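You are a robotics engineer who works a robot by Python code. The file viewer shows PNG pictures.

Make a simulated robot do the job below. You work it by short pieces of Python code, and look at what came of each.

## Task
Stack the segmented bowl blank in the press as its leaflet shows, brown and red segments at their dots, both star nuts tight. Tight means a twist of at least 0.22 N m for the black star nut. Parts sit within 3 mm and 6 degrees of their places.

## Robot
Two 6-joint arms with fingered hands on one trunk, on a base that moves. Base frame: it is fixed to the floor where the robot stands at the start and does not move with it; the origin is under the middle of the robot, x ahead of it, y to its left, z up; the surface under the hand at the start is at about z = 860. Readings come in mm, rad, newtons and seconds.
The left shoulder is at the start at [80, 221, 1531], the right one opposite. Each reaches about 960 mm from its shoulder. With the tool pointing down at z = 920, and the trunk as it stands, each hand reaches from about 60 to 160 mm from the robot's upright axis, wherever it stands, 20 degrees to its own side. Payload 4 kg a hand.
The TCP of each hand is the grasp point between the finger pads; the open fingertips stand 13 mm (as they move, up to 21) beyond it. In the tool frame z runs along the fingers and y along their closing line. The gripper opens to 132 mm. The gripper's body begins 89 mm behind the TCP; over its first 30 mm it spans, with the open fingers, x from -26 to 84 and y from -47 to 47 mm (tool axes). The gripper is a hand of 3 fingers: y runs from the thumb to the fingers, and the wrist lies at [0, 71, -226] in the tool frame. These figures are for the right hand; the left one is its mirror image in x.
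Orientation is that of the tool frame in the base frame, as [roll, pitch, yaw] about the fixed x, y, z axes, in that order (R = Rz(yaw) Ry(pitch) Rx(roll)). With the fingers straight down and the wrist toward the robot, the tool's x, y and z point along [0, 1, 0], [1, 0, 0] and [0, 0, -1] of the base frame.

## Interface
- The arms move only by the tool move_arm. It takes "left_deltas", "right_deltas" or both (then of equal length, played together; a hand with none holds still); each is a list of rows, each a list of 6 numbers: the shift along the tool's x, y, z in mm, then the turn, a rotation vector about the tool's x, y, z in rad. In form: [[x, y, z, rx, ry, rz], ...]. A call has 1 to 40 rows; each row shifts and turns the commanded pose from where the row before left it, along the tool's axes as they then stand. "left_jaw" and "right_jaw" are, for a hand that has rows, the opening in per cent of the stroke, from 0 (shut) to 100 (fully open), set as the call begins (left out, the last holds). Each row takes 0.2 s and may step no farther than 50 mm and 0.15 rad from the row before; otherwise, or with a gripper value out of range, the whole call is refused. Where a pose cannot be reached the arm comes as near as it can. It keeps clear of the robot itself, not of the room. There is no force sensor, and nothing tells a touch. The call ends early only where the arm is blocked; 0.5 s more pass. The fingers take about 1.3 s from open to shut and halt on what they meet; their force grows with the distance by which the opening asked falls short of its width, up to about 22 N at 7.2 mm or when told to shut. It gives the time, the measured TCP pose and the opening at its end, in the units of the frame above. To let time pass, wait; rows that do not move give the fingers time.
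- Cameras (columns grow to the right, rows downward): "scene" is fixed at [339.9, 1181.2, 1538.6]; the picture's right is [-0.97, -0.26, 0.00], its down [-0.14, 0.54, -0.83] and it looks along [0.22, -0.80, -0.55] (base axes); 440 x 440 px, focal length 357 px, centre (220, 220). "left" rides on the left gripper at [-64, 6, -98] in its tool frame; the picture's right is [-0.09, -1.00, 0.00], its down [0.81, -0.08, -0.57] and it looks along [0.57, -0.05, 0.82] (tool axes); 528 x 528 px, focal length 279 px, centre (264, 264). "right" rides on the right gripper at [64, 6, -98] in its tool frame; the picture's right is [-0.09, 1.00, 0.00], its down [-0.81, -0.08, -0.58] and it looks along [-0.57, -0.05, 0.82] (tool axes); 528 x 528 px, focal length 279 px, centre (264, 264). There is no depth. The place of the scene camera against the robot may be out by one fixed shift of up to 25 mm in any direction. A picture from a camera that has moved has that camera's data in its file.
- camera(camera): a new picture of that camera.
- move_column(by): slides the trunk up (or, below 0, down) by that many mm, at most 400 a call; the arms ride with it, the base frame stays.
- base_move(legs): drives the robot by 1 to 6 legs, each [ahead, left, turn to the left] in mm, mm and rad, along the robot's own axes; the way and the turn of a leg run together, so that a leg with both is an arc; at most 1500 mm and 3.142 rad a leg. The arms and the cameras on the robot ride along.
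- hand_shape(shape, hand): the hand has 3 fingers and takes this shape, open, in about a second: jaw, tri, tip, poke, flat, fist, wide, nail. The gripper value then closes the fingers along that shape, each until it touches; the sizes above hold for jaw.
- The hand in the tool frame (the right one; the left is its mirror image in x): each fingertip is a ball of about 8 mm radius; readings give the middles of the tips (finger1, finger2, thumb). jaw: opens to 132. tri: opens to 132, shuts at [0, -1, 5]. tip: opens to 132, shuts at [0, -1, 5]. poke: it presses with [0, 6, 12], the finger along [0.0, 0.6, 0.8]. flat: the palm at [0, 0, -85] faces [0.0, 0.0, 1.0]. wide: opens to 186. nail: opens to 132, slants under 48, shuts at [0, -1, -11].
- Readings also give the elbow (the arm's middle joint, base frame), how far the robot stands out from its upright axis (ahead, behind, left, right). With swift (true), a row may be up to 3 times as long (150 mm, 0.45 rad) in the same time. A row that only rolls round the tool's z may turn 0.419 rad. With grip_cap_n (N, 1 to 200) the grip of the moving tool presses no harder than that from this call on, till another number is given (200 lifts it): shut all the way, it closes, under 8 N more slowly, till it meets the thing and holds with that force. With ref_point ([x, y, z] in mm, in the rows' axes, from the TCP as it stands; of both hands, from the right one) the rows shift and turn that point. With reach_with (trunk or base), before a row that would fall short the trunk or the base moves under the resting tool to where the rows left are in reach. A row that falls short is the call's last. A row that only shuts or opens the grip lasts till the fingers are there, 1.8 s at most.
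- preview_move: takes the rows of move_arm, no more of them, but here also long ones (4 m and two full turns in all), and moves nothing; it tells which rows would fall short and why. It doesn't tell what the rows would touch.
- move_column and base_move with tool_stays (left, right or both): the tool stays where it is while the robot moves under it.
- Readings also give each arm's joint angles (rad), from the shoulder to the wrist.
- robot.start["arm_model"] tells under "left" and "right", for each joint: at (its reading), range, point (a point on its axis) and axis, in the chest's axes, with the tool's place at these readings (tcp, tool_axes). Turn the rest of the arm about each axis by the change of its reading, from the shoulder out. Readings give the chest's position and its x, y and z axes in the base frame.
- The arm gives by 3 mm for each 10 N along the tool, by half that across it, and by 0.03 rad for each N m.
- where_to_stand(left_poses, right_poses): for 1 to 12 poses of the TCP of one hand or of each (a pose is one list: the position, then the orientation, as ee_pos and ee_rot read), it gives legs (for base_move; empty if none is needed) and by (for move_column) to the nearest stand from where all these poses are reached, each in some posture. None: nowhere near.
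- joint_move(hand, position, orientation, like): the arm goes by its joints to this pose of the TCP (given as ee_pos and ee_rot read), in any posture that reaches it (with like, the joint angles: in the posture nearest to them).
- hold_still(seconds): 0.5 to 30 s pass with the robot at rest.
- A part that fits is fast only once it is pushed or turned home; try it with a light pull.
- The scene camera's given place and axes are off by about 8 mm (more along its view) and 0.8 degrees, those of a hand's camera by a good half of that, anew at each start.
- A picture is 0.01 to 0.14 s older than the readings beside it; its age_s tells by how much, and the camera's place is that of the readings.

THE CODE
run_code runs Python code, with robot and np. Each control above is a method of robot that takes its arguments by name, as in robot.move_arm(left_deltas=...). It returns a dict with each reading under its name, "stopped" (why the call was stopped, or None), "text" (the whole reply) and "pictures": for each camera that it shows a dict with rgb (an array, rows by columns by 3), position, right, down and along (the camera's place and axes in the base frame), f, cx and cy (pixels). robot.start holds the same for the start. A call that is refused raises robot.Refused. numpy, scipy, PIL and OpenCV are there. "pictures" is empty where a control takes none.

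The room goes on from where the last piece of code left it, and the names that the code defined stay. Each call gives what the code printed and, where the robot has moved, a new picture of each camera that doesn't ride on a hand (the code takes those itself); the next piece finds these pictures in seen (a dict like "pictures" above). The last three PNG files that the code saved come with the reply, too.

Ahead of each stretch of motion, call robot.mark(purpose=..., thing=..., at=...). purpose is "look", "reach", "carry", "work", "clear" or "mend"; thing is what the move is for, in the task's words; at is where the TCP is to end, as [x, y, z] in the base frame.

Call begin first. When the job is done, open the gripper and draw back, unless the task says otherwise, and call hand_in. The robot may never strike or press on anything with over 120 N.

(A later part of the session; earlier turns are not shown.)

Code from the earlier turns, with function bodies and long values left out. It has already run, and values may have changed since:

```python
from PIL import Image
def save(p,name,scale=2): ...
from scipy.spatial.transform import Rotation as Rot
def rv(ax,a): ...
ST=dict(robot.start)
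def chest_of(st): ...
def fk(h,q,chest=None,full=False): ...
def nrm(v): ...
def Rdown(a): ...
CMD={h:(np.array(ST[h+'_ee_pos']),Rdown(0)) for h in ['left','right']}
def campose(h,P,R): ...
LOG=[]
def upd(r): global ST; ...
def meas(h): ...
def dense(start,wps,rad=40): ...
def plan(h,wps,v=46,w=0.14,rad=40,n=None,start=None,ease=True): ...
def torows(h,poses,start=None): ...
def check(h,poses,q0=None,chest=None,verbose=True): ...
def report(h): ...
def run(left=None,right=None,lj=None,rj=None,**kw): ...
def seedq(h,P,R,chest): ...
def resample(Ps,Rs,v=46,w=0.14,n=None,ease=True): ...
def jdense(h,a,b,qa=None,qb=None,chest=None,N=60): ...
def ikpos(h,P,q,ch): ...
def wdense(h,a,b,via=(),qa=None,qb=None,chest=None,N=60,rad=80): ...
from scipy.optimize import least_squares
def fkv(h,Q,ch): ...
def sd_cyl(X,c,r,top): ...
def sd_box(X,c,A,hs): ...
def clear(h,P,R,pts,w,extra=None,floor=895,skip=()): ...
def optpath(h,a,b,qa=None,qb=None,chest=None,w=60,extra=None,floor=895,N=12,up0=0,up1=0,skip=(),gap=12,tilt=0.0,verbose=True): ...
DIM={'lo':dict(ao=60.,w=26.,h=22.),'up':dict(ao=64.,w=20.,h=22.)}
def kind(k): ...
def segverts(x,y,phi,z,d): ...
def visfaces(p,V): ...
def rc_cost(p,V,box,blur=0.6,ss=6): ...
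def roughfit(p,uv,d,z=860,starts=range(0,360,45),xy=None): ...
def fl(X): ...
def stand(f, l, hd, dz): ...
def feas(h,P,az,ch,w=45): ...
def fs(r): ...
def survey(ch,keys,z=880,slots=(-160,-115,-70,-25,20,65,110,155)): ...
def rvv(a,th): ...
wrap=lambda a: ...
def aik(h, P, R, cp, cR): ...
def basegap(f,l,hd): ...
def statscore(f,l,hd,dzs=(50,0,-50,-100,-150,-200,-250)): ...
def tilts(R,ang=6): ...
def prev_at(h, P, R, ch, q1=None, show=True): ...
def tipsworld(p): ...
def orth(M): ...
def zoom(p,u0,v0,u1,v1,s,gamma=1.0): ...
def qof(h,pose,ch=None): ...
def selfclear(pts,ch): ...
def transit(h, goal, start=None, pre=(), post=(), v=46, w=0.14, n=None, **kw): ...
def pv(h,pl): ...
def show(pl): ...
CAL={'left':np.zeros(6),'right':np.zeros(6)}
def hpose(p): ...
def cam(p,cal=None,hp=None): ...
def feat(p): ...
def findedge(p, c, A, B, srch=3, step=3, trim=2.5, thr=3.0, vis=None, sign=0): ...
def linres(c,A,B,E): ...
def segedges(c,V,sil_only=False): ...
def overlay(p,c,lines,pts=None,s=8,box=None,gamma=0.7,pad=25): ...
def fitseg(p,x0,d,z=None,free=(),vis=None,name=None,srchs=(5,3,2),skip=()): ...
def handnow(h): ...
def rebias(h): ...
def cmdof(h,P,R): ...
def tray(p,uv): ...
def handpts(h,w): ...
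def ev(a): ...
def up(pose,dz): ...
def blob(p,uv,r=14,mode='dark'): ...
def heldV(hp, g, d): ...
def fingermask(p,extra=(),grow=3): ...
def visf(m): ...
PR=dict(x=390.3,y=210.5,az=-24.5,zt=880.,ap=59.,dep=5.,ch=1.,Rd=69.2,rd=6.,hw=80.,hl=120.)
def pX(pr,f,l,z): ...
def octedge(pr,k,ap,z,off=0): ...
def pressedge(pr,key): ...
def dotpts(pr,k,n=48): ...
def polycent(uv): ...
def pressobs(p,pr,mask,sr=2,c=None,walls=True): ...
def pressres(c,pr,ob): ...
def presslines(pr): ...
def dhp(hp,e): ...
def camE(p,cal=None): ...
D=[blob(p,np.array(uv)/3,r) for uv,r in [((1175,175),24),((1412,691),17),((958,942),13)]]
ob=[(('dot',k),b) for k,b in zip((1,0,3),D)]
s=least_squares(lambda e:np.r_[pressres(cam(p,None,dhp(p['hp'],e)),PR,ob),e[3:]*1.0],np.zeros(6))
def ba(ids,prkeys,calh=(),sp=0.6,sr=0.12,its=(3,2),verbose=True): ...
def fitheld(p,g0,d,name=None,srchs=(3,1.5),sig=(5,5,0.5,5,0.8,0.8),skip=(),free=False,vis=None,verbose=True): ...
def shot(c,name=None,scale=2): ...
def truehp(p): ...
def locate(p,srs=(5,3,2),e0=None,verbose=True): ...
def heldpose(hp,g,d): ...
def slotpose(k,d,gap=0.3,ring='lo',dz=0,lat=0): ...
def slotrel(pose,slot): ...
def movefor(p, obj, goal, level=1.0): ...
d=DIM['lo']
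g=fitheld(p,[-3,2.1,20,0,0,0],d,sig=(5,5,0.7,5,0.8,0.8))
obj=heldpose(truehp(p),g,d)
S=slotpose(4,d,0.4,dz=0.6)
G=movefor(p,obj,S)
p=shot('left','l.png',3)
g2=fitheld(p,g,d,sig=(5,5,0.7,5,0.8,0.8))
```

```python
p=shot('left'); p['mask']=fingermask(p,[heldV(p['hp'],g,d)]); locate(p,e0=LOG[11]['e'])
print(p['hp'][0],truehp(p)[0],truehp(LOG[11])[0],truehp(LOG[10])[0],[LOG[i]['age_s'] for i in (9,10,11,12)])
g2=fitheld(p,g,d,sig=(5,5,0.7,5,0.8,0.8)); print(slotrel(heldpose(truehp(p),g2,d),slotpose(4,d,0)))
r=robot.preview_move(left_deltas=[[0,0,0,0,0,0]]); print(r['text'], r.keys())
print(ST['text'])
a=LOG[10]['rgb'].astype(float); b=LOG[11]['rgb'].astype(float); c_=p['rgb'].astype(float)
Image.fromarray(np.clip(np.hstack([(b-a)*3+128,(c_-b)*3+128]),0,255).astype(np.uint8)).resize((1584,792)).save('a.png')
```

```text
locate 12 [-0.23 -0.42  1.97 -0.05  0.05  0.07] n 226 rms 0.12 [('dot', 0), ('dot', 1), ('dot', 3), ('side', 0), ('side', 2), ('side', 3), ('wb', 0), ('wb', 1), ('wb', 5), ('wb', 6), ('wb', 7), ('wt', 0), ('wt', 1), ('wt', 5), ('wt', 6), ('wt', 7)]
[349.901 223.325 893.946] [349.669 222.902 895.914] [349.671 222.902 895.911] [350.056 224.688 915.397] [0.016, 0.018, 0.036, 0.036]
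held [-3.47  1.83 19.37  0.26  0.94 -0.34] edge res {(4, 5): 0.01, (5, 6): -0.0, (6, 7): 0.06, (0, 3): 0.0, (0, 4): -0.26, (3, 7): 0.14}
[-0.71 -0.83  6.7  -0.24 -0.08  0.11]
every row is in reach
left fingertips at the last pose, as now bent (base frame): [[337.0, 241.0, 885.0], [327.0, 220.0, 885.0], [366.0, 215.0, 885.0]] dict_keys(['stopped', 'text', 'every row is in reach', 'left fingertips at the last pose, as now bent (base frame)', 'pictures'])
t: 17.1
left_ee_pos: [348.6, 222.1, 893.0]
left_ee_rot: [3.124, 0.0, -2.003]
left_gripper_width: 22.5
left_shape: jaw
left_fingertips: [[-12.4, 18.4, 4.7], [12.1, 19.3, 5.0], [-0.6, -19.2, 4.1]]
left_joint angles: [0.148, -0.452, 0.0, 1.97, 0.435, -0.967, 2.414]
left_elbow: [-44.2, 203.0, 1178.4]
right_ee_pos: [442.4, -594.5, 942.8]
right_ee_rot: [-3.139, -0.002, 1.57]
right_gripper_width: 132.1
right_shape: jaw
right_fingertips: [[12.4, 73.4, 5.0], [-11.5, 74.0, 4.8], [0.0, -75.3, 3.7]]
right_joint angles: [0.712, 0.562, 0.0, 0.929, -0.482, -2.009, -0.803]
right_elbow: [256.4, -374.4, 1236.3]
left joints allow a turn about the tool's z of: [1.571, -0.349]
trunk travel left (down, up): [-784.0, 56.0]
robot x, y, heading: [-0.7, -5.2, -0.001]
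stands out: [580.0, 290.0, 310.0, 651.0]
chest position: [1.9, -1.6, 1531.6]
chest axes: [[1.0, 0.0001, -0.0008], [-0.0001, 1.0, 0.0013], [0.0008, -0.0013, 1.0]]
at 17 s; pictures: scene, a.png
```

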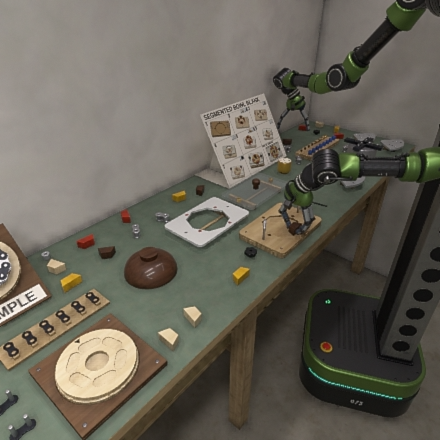

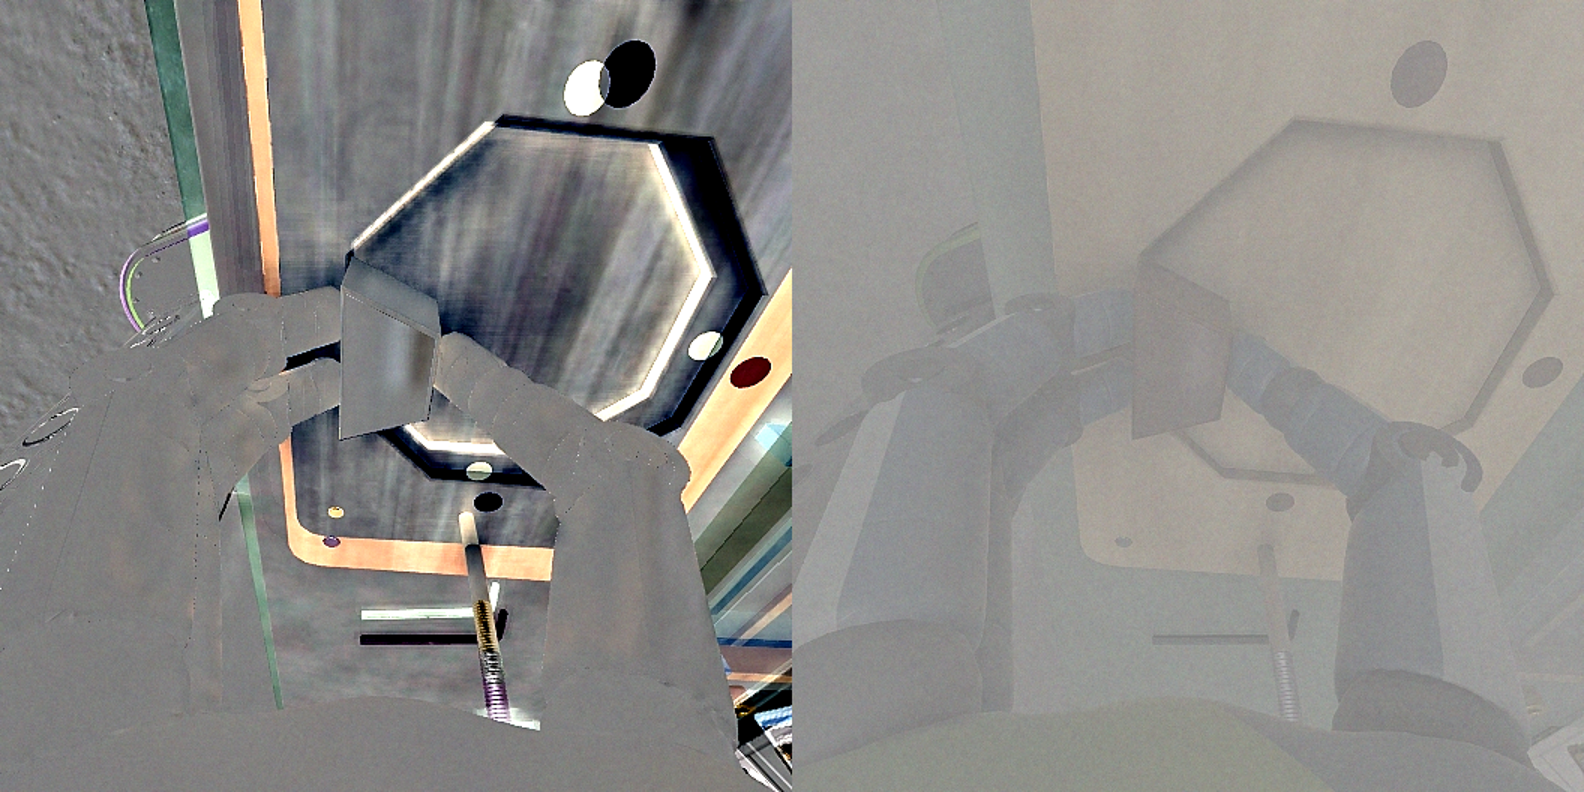

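```python
for dz in (2,5,10,20,40):
    print(dz,robot.preview_move(left_deltas=[[0,0,dz,0,0,0]])['text'][:300].replace('\n',' | '))
for dy in (5,10,20,40):
    print('toward the body',dy,robot.preview_move(left_deltas=[[0,dy,0,0,0,0]])['text'][:200].replace('\n',' | '))
for i in (6,7,8,9,10,11):
    p=LOG[i]; s=p['st']; P,R=fk('left',s['left_joint angles'],chest_of(s)); print(i,P.round(1),s['left_ee_pos'],p['hp'][0].round(1),truehp(p)[0].round(1) if 'e' in p else '',s['left_joint angles'],s['chest position'],s['chest axes'][2])
zoom(seen['scene'],270,170,330,250,14,0.7).save('a.png')
zoom(LOG[12],140,170,250,300,10,0.5).save('b.png')
```

```text
2 every row is in reach | left fingertips at the last pose, as now bent (base frame): [[337.0, 241.0, 883.0], [327.0, 220.0, 883.0], [366.0, 215.0, 883.0]]
5 every row is in reach | left fingertips at the last pose, as now bent (base frame): [[337.0, 241.0, 880.0], [327.0, 220.0, 880.0], [366.0, 215.0, 880.0]]
10 every row is in reach | left fingertips at the last pose, as now bent (base frame): [[337.0, 241.0, 875.0], [327.0, 220.0, 875.0], [366.0, 215.0, 875.0]]
20 every row is in reach | left fingertips at the last pose, as now bent (base frame): [[336.0, 241.0, 865.0], [326.0, 220.0, 865.0], [366.0, 215.0, 865.0]]
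40 every row is in reach | left fingertips at the last pose, as now bent (base frame): [[336.0, 242.0, 845.0], [326.0, 220.0, 845.0], [366.0, 215.0, 845.0]]
toward the body 5 every row is in reach | left fingertips at the last pose, as now bent (base frame): [[332.0, 243.0, 885.0], [322.0, 222.0, 885.0], [362.0, 217.0, 885.0]]
toward the body 10 every row is in reach | left fingertips at the last pose, as now bent (base frame): [[328.0, 245.0, 885.0], [318.0, 224.0, 885.0], [357.0, 219.0, 885.0]]
toward the body 20 every row is in reach | left fingertips at the last pose, as now bent (base frame): [[319.0, 250.0, 885.0], [309.0, 228.0, 885.0], [348.0, 223.0, 885.0]]
toward the body 40 left hand would fall short: row 1 (row 1: the arm would meet the robot's body; short by 9.0 mm and 0.0 rad; the last pose is in reach with the trunk moved by 50.0 mm; with reach_with the robot looks f
6 [ 310.9 -117.9  943.8] [313.6, -118.3, 941.6] [ 313.8 -117.1  942.5]  [-0.824, -0.042, 0.0, 1.763, 0.583, -1.33, 2.14] [3.7, -3.3, 1531.4] [0.002, -0.0015, 1.0]
7 [ 314.2 -121.3  879.6] [316.5, -121.8, 877.1] [ 316.8 -121.7  878.3]  [-0.836, -0.033, 0.0, 1.567, 0.588, -1.131, 2.087] [3.8, -3.4, 1531.4] [0.002, -0.0017, 1.0]
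8 [ 313.5 -121.8  879.6] [316.2, -121.7, 876.9] [ 316.5 -121.6  878.2]  [-0.838, -0.033, 0.0, 1.567, 0.588, -1.131, 2.086] [3.7, -3.3, 1531.4] [0.002, -0.0016, 1.0]
9 [353.  227.7 987.4] [354.8, 227.7, 986.4] [355.6 229.3 986.3] [355.4 228.3 986.4] [0.19, -0.45, 0.0, 2.232, 0.426, -1.215, 2.484] [3.0, -2.3, 1531.3] [0.0017, -0.001, 1.0]
10 [347.5 224.7 916.2] [349.5, 222.6, 914.8] [349.9 223.6 915.5] [350.1 224.7 915.4] [0.159, -0.473, 0.0, 2.039, 0.435, -0.993, 2.416] [2.7, -2.3, 1531.3] [0.0016, -0.001, 1.0]
11 [347.2 223.5 896.2] [348.6, 222.1, 893.0] [349.9 223.3 893.9] [349.7 222.9 895.9] [0.148, -0.452, 0.0, 1.97, 0.435, -0.967, 2.414] [1.9, -1.6, 1531.6] [0.0008, -0.0013, 1.0]
at 17 s; pictures: scene, a.png, b.png
```

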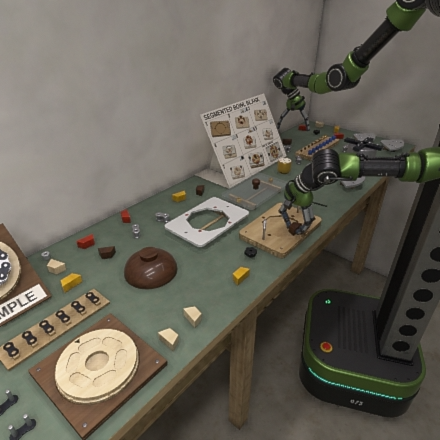

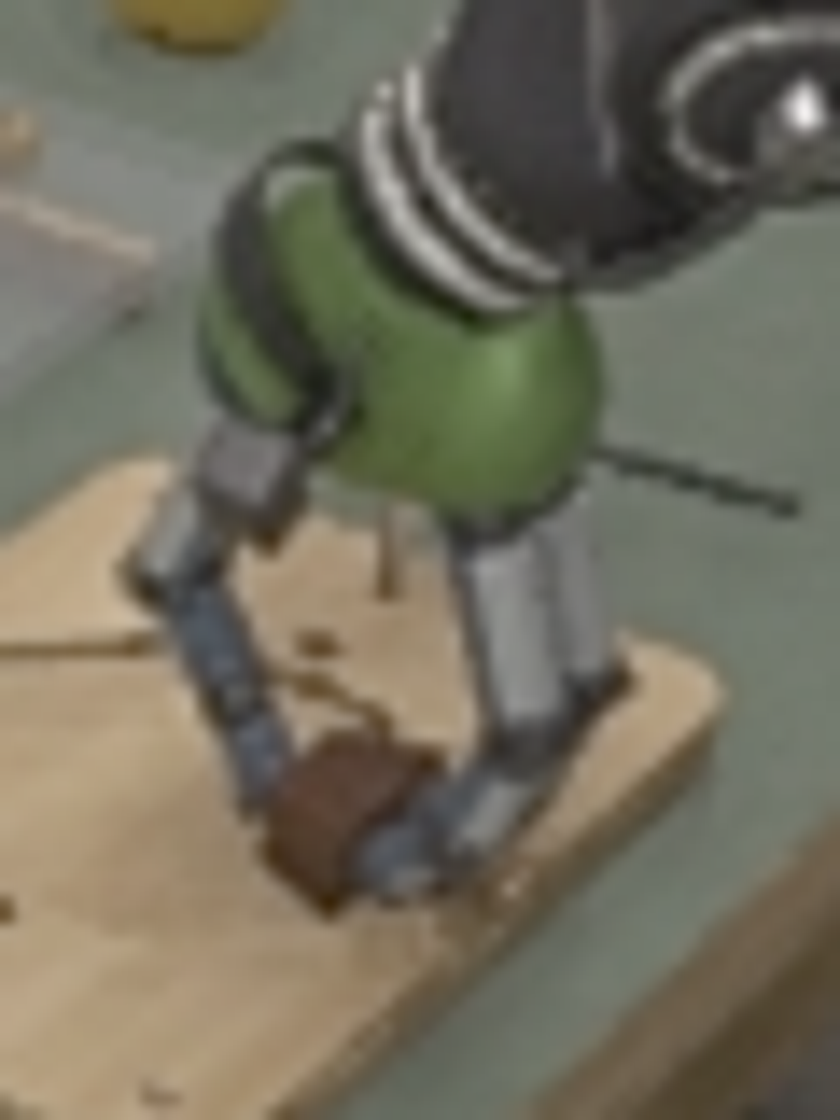

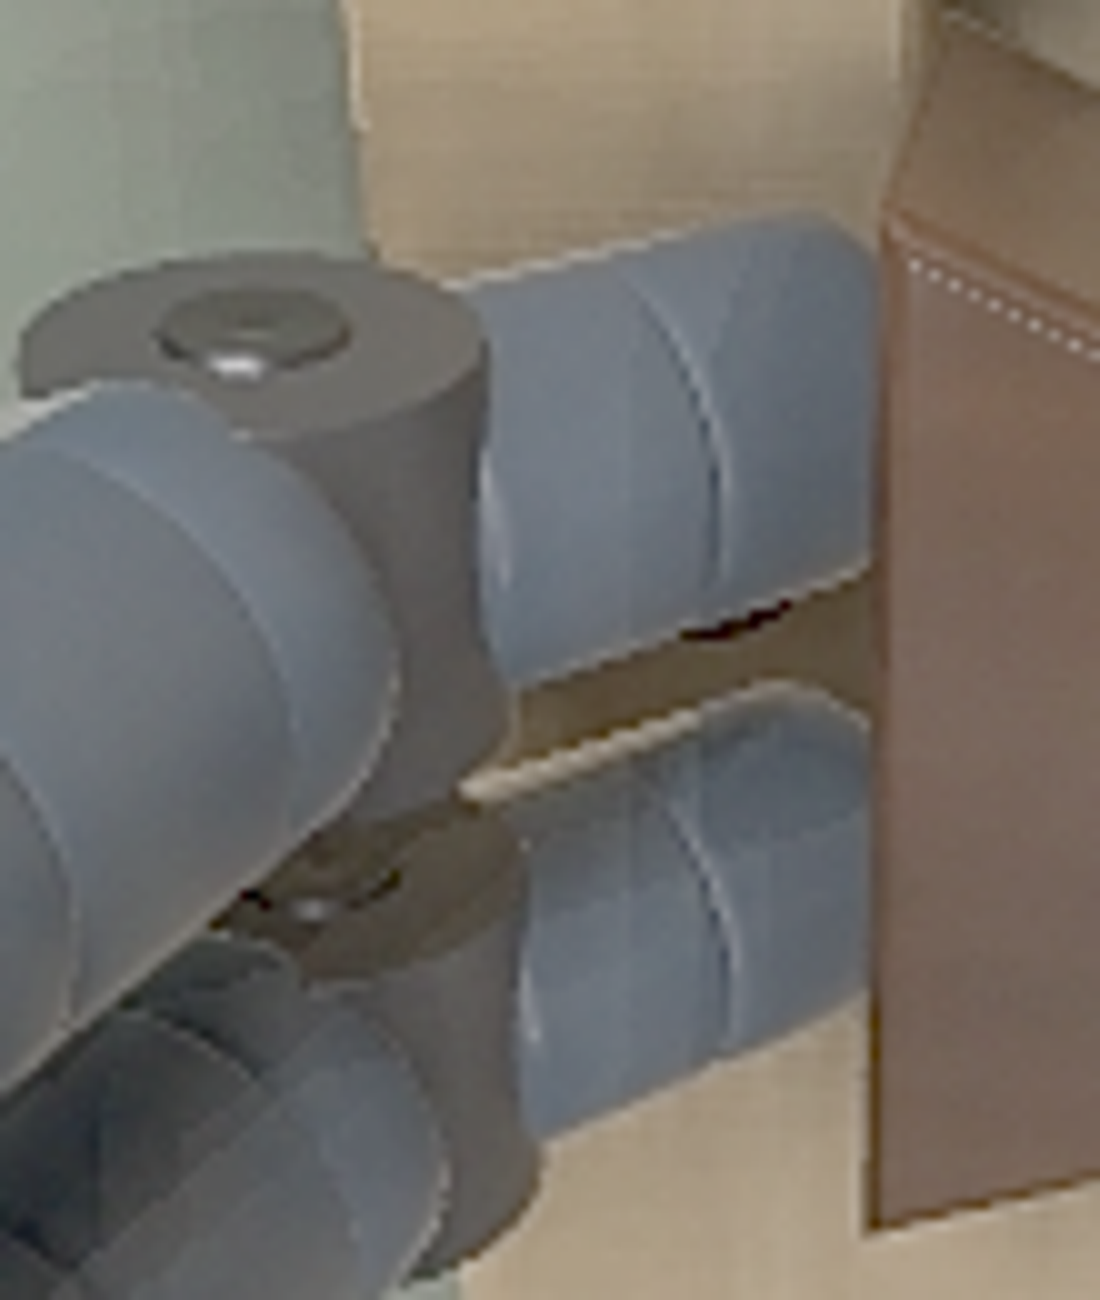

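```python
a=PR['az']+180
G=(CMD['left'][0]+np.array([0,0,6.0])+ev(a+90)*0.8,CMD['left'][1])
robot.mark(purpose='mend',thing='brown segment',at=[349.,222.,896.])
run(left=[G])
p=shot('left'); p['mask']=fingermask(p,[heldV(p['hp'],g,d)]); locate(p,e0=LOG[10]['e'])
g2=fitheld(p,g,d,sig=(5,5,0.7,5,0.8,0.8)); print(slotrel(heldpose(truehp(p),g2,d),slotpose(4,d,0)),truehp(p)[0],ST['chest axes'][2],ST['left_fingertips'])
zoom(p,190,140,340,320,6,0.7).save('a.png')
```

```text
left t 17.8 pos [348.8 222.6 896. ] err [-2.8  2.3  2.5] rot err deg [ 0.13  0.03 -0.05] w 22.4 stopped None
locate 13 [ 0.19  0.88  0.27 -0.04  0.07  0.05] n 224 rms 0.09 [('dot', 0), ('dot', 1), ('dot', 3), ('side', 0), ('side', 2), ('side', 3), ('wb', 0), ('wb', 1), ('wb', 5), ('wb', 6), ('wb', 7), ('wt', 0), ('wt', 1), ('wt', 5), ('wt', 6), ('wt', 7)]
held [-3.62  1.86 19.43  0.47  1.44 -0.65] edge res {(4, 5): 0.04, (5, 6): -0.04, (6, 7): 0.08, (0, 3): 0.02, (0, 4): -0.63, (3, 7): 0.07}
[-0.13 -0.26  8.01 -0.49  0.41  0.28] [348.761 222.487 897.293] [0.0017, -0.001, 1.0] [[-12.4, 18.4, 4.7], [12.1, 19.3, 5.0], [-0.6, -19.2, 4.1]]
at 18 s; pictures: scene, a.png
```

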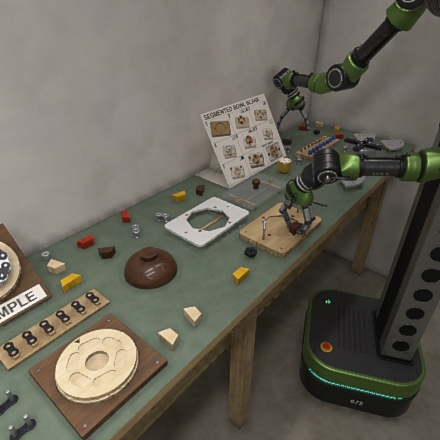

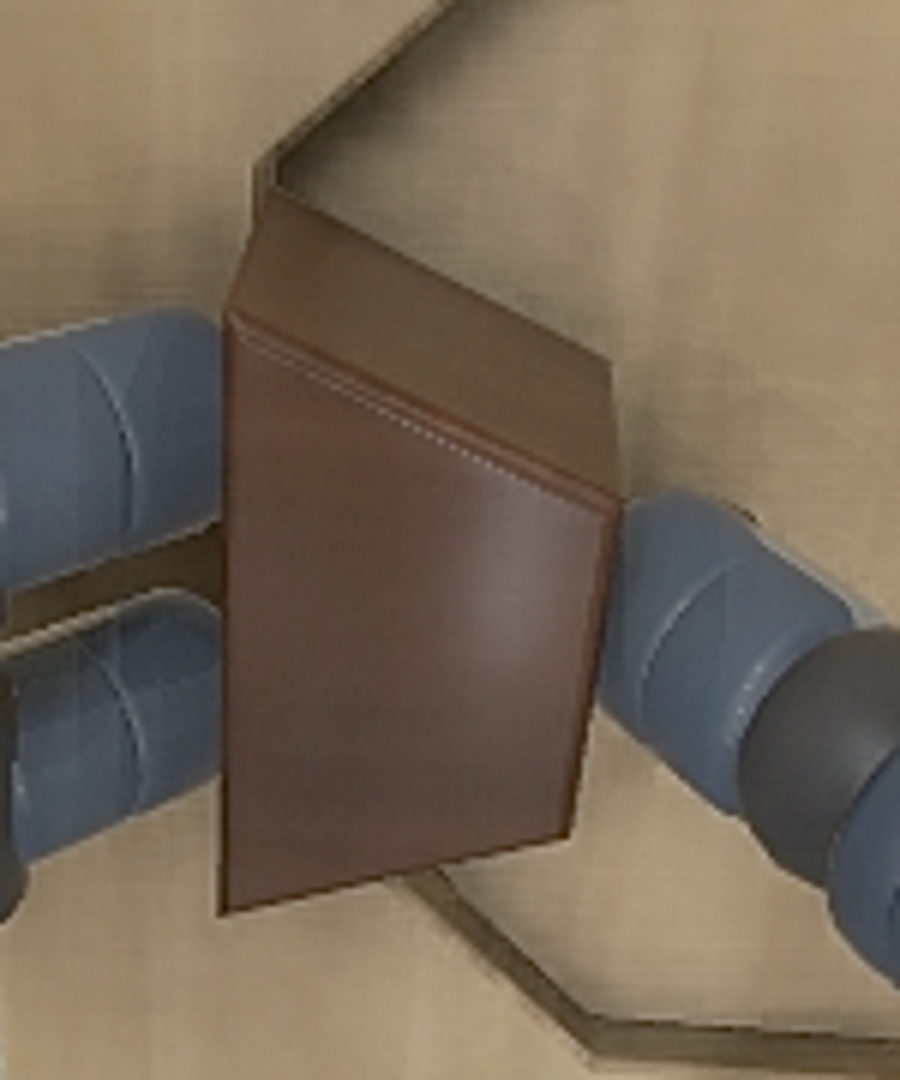

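```python
G=(CMD['left'][0]+np.array([0,0,-1.5])+ev(a+90)*0.2-ev(a)*0.6,CMD['left'][1])
robot.mark(purpose='carry',thing='brown segment',at=[349.,222.,895.])
run(left=[G])
run(left=[G],lj=36/1.32)
p=shot('left'); p['mask']=fingermask(p,[heldV(p['hp'],g+[0,0,6,0,0,0],d),heldV(p['hp'],g,d)]); locate(p,e0=LOG[13]['e'])
zoom(p,180,130,340,320,6,0.7).save('a.png')
def fitplaced(p,k,d,z,x0=None,free=(),name=None,vis=None,srchs=(4,2.5,1.5),skip=()):
    S=slotpose(k,d,0.5); q=dict(p); q['hp']=truehp(p); feat(p); q['F']=p['F']
    x=fitseg(q,[S[0][0],S[0][1],PR['az']+45*k] if x0 is None else x0,d,z=z,free=free,name=name,vis=vis,srchs=srchs,skip=skip)
    print('  slot',k,'out,lat,z,..,yaw',slotrel((np.r_[x[:2],x[3]],rv([0,0,1],np.radians(x[2]))),slotpose(k,dict(d,w=x[5]),0))); return x
x=fitplaced(p,4,d,PR['zt']-PR['dep'],free=('z',),name='b.png',skip=((4,7),))
```

```text
left t 18.3 pos [349.  222.3 894.5] err [-3.1  2.4  2.5] rot err deg [ 0.05  0.   -0.05] w 22.4 stopped None
left t 19.4 pos [349.1 222.2 894.4] err [-3.   2.3  2.4] rot err deg [ 0.05  0.   -0.05] w 35.6 stopped None
locate 14 [ 0.1   0.59  0.75 -0.07  0.15  0.  ] n 235 rms 0.14 [('dot', 0), ('dot', 1), ('dot', 3), ('side', 0), ('side', 2), ('side', 3), ('wb', 0), ('wb', 1), ('wb', 5), ('wb', 6), ('wb', 7), ('wt', 0), ('wt', 1), ('wt', 5), ('wt', 6), ('wt', 7)]
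fit [349.79 224.97 155.99 873.42  21.7   25.4   58.9 ] n 147 med 0.14
  slot 4 out,lat,z,..,yaw [-1.96  0.74  3.55  0.    0.    0.5 ]
at 19 s; pictures: scene, a.png, b.png
```

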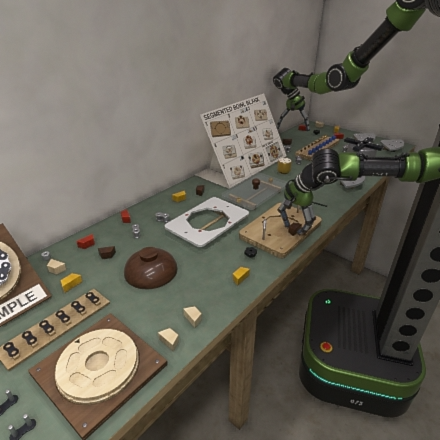

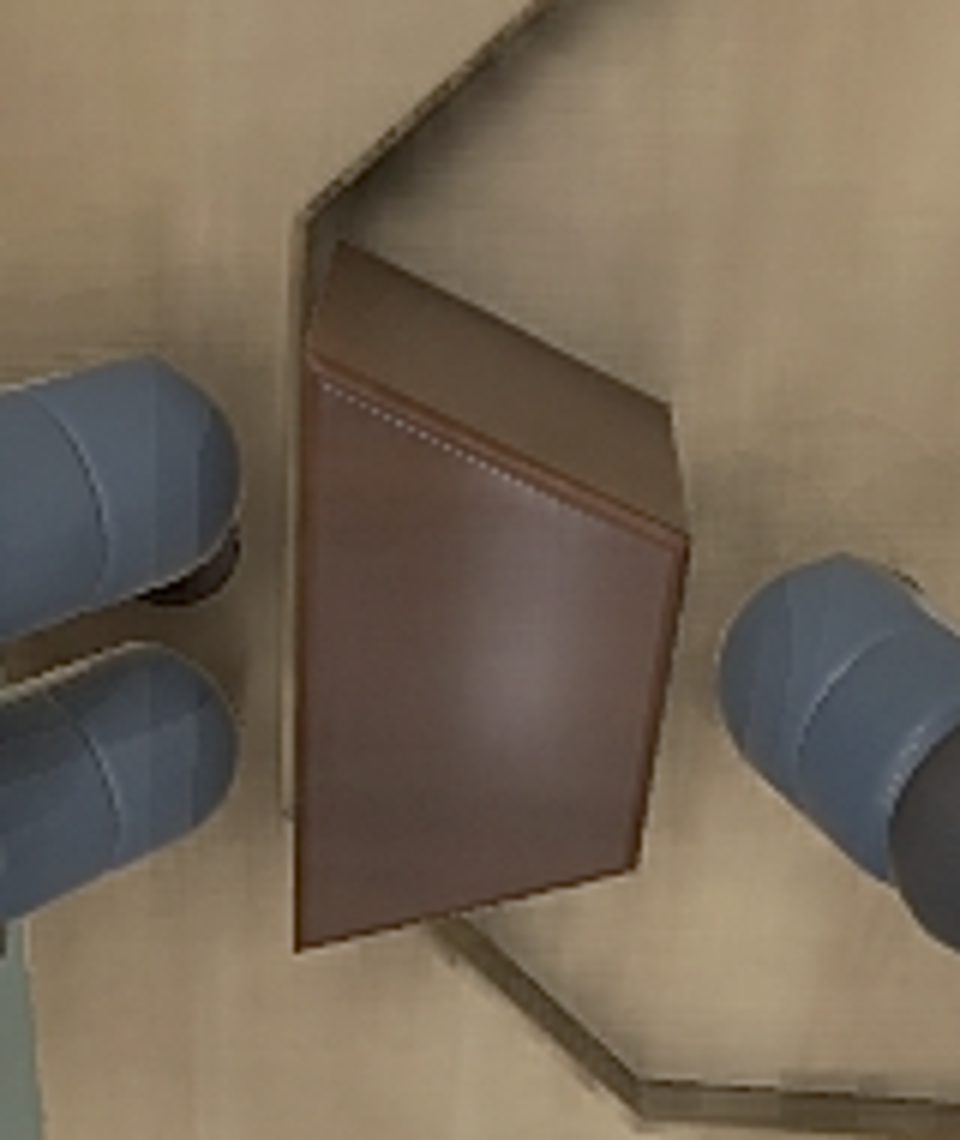

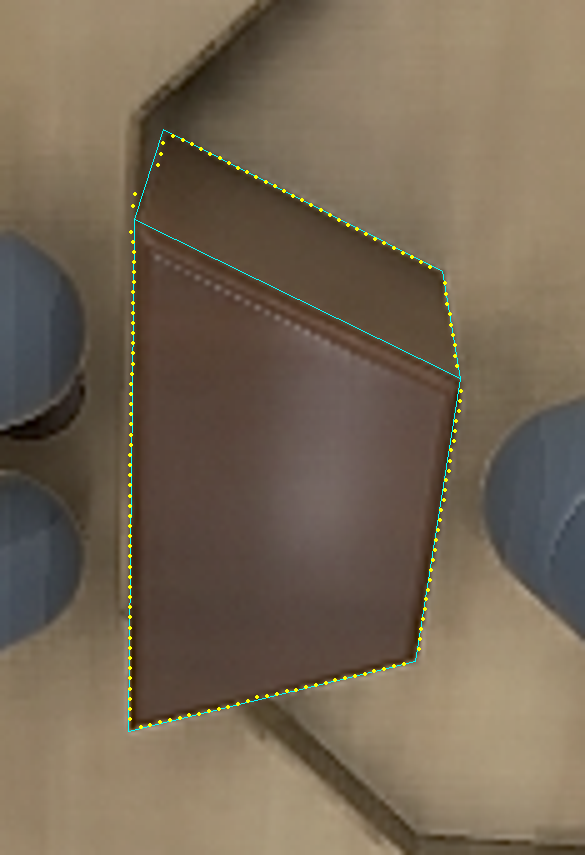

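```python
G=(CMD['left'][0]+ev(a)*6.2+[0,0,0.8],CMD['left'][1])
robot.mark(purpose='work',thing='brown segment',at=[343.,225.,895.])
run(left=plan('left',[G],n=2))
p=shot('left'); p['mask']=fingermask(p,[heldV(p['hp'],g+[0,-6,4,0,0,0],d)]); locate(p,e0=LOG[14]['e'])
zoom(p,180,130,360,320,6,0.7).save('a.png')
x=fitplaced(p,4,d,873.4,free=('z',),skip=((4,7),))
W=Image.new('RGB',(1500,700)); W.paste(zoom(LOG[4],160,365,280,450,7,0.7),(0,0)); W.paste(zoom(LOG[1],260,360,400,475,5,0.6),(800,0)); W.save('b.png')
```

```text
left t 20.2 pos [343.8 223.2 894.7] err [-2.7  0.7  1.9] rot err deg [ 0.05  0.   -0.05] w 36.2 stopped None
locate 15 [ 0.64 -0.07  1.23 -0.09  0.04 -0.05] n 229 rms 0.09 [('dot', 1), ('dot', 3), ('side', 0), ('side', 2), ('side', 3), ('wb', 0), ('wb', 1), ('wb', 5), ('wb', 6), ('wb', 7), ('wt', 0), ('wt', 1), ('wt', 5), ('wt', 6), ('wt', 7)]
fit [348.69 225.71 157.17 873.24  21.7   25.4   58.9 ] n 147 med 0.13
  slot 4 out,lat,z,..,yaw [-0.65  0.52  3.36  0.    0.    1.68]
at 20 s; pictures: scene, a.png, b.png
```

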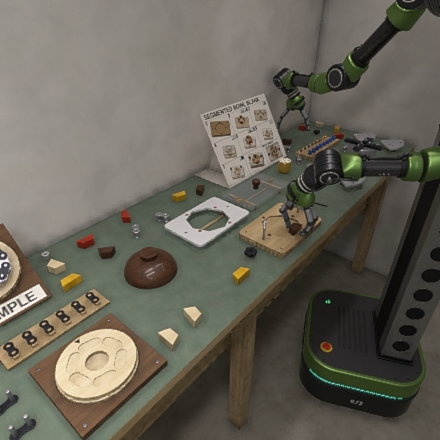

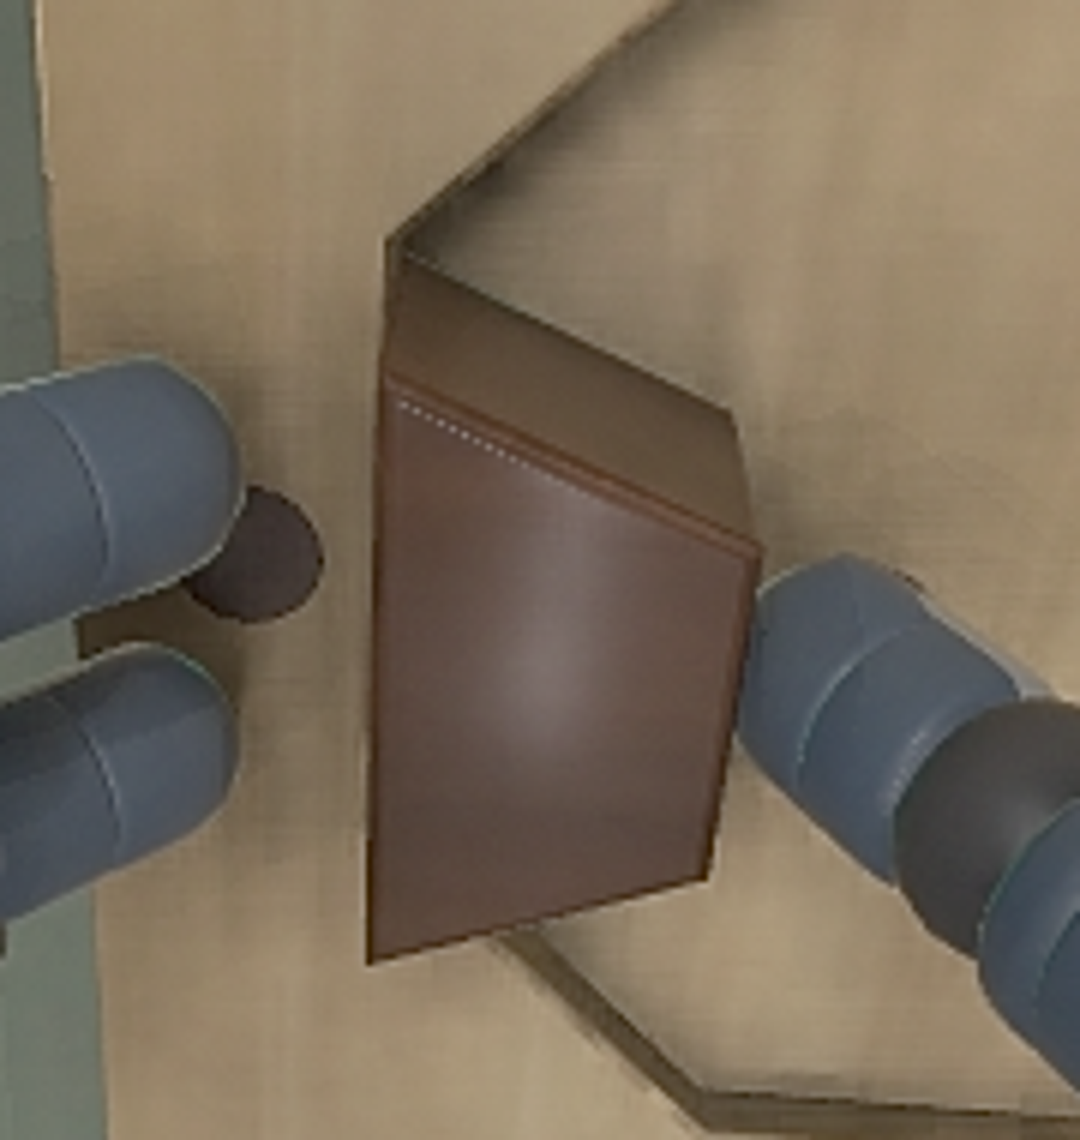

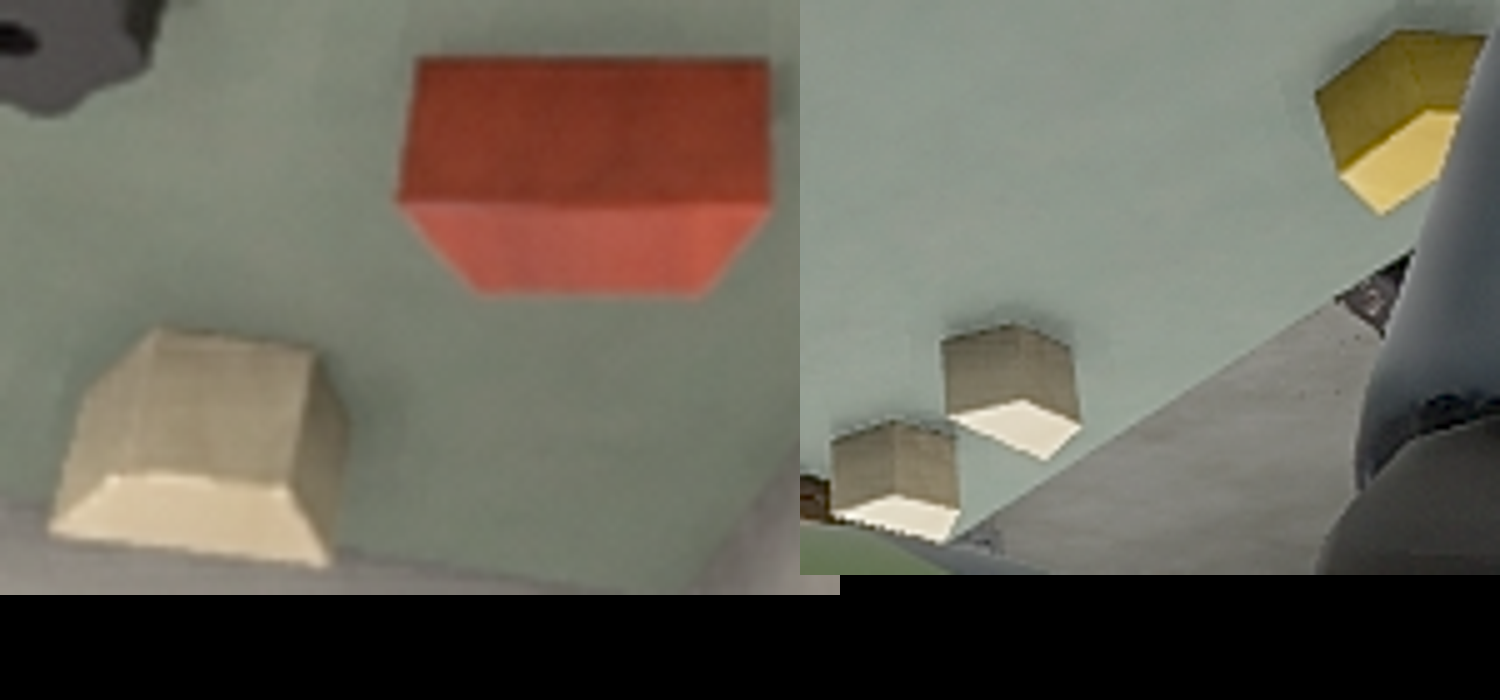

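```python
G=(CMD['left'][0]+ev(a)*1.1-ev(a+90)*1.2,CMD['left'][1])
run(left=[G])
p=shot('left'); p['mask']=fingermask(p,[heldV(p['hp'],g+[0,-6,4,0,0,0],d)]); locate(p,e0=LOG[15]['e'])
zoom(p,180,130,360,320,6,0.7).save('a.png')
x=fitplaced(p,4,d,873.4,free=('z',),skip=((4,7),)); print(truehp(p)[0]-truehp(LOG[15])[0],ST['left_fingertips'])
```

```text
left t 21.0 pos [342.7 224.6 894.7] err [-3.3  0.6  1.9] rot err deg [-0.02 -0.03 -0.17] w 36.3 stopped None
locate 16 [-0.46 -0.15  0.34 -0.04  0.08  0.04] n 228 rms 0.13 [('dot', 1), ('dot', 3), ('side', 0), ('side', 2), ('side', 3), ('wb', 0), ('wb', 1), ('wb', 5), ('wb', 6), ('wb', 7), ('wt', 0), ('wt', 1), ('wt', 5), ('wt', 6), ('wt', 7)]
fit [348.44 226.26 156.81 873.78  21.7   25.4   58.9 ] n 148 med 0.13
  slot 4 out,lat,z,..,yaw [-0.2   0.13  3.9   0.    0.    1.32]
[-0.753  1.18  -0.057] [[-12.6, 26.0, 6.3], [11.3, 25.9, 5.0], [0.3, -27.1, 3.6]]
at 21 s; pictures: scene, a.png
```

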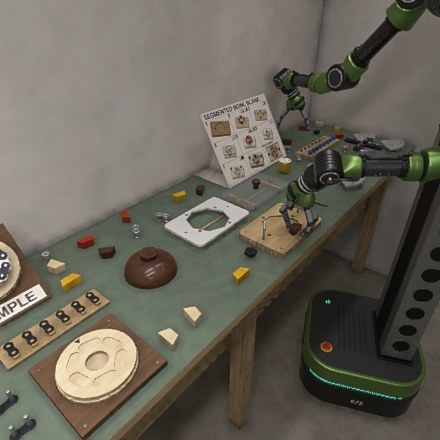

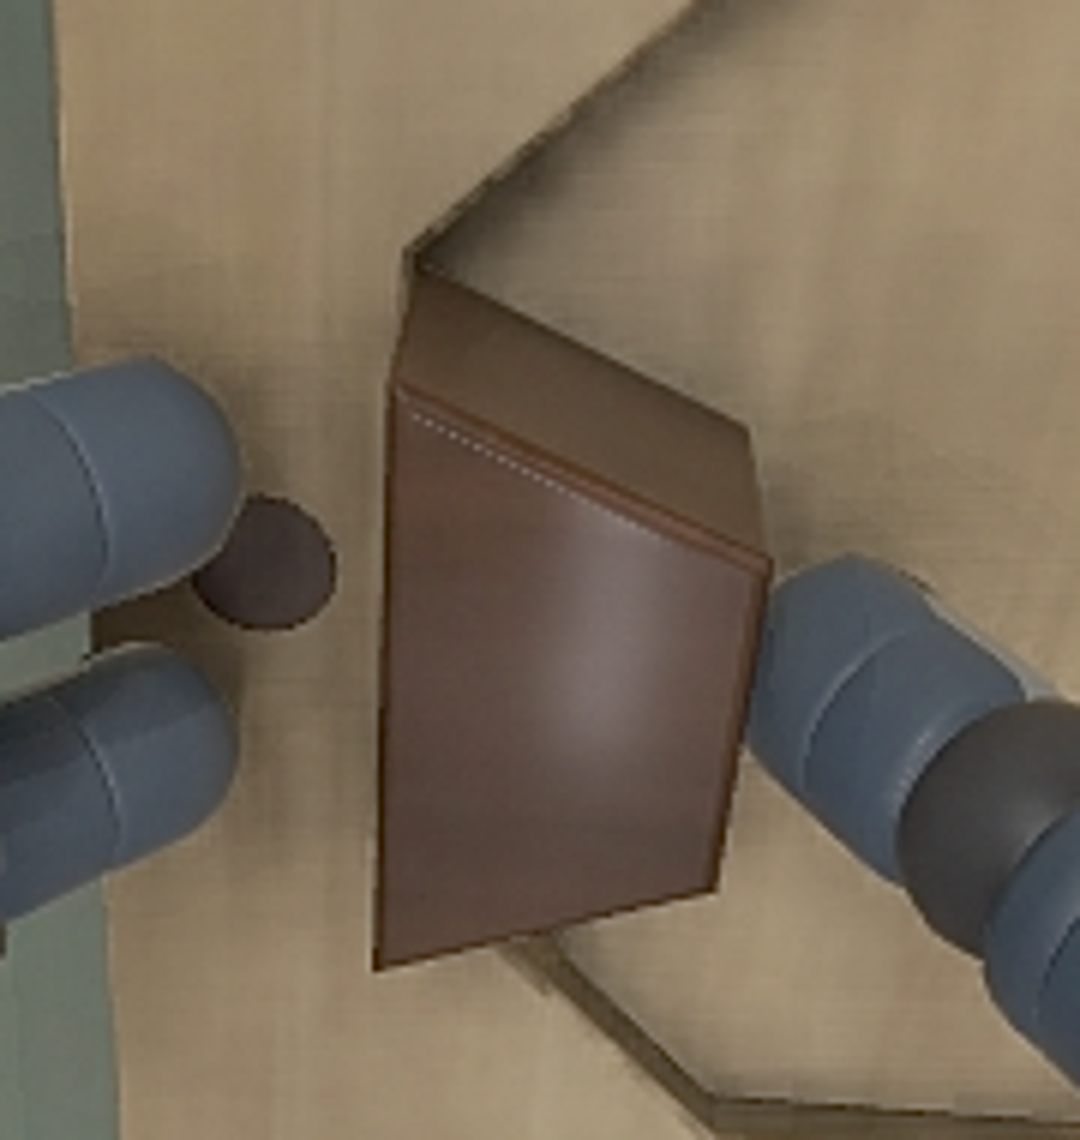

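```python
G1=(CMD['left'][0]-ev(a)*3.5+[0,0,4],CMD['left'][1]); G2=(G1[0]+ev(a-90)*12+[0,0,80],G1[1])
robot.mark(purpose='clear',thing='brown segment',at=[float(v) for v in G2[0]])
run(left=[G1]+plan('left',[up(G1,22),G2],start=G1,rad=15,ease=False,v=30))
p=shot('left','l.png'); V=segverts(348.5,226.2,156.5,872,d); p['mask']=fingermask(p,[V]); locate(p,srs=(6,3,2),e0=np.zeros(6))
x=fitplaced(p,4,d,873.4,free=('z',),name='a.png',vis=visf(fingermask(p)))
```

```text
left t 22.2 pos [352.4 234.3 977.9] err [-1.7  0.8  1.1] rot err deg [ 0.1  -0.02  0.06] w 36.3 stopped None
locate 17 [ 0.94  0.59  0.41 -0.03  0.1  -0.05] n 159 rms 0.2 [('dot', 0), ('dot', 1), ('dot', 2), ('side', 0), ('side', 2), ('side', 3), ('wb', 0), ('wb', 5), ('wb', 6), ('wb', 7), ('wt', 0), ('wt', 5), ('wt', 6), ('wt', 7)]
fit [348.12 224.96 157.52 870.17  21.7   25.4   58.9 ] n 97 med 0.42
  slot 4 out,lat,z,..,yaw [-0.44  1.44  0.29  0.    0.    2.03]
at 22 s; pictures: scene, l.png, a.png
```

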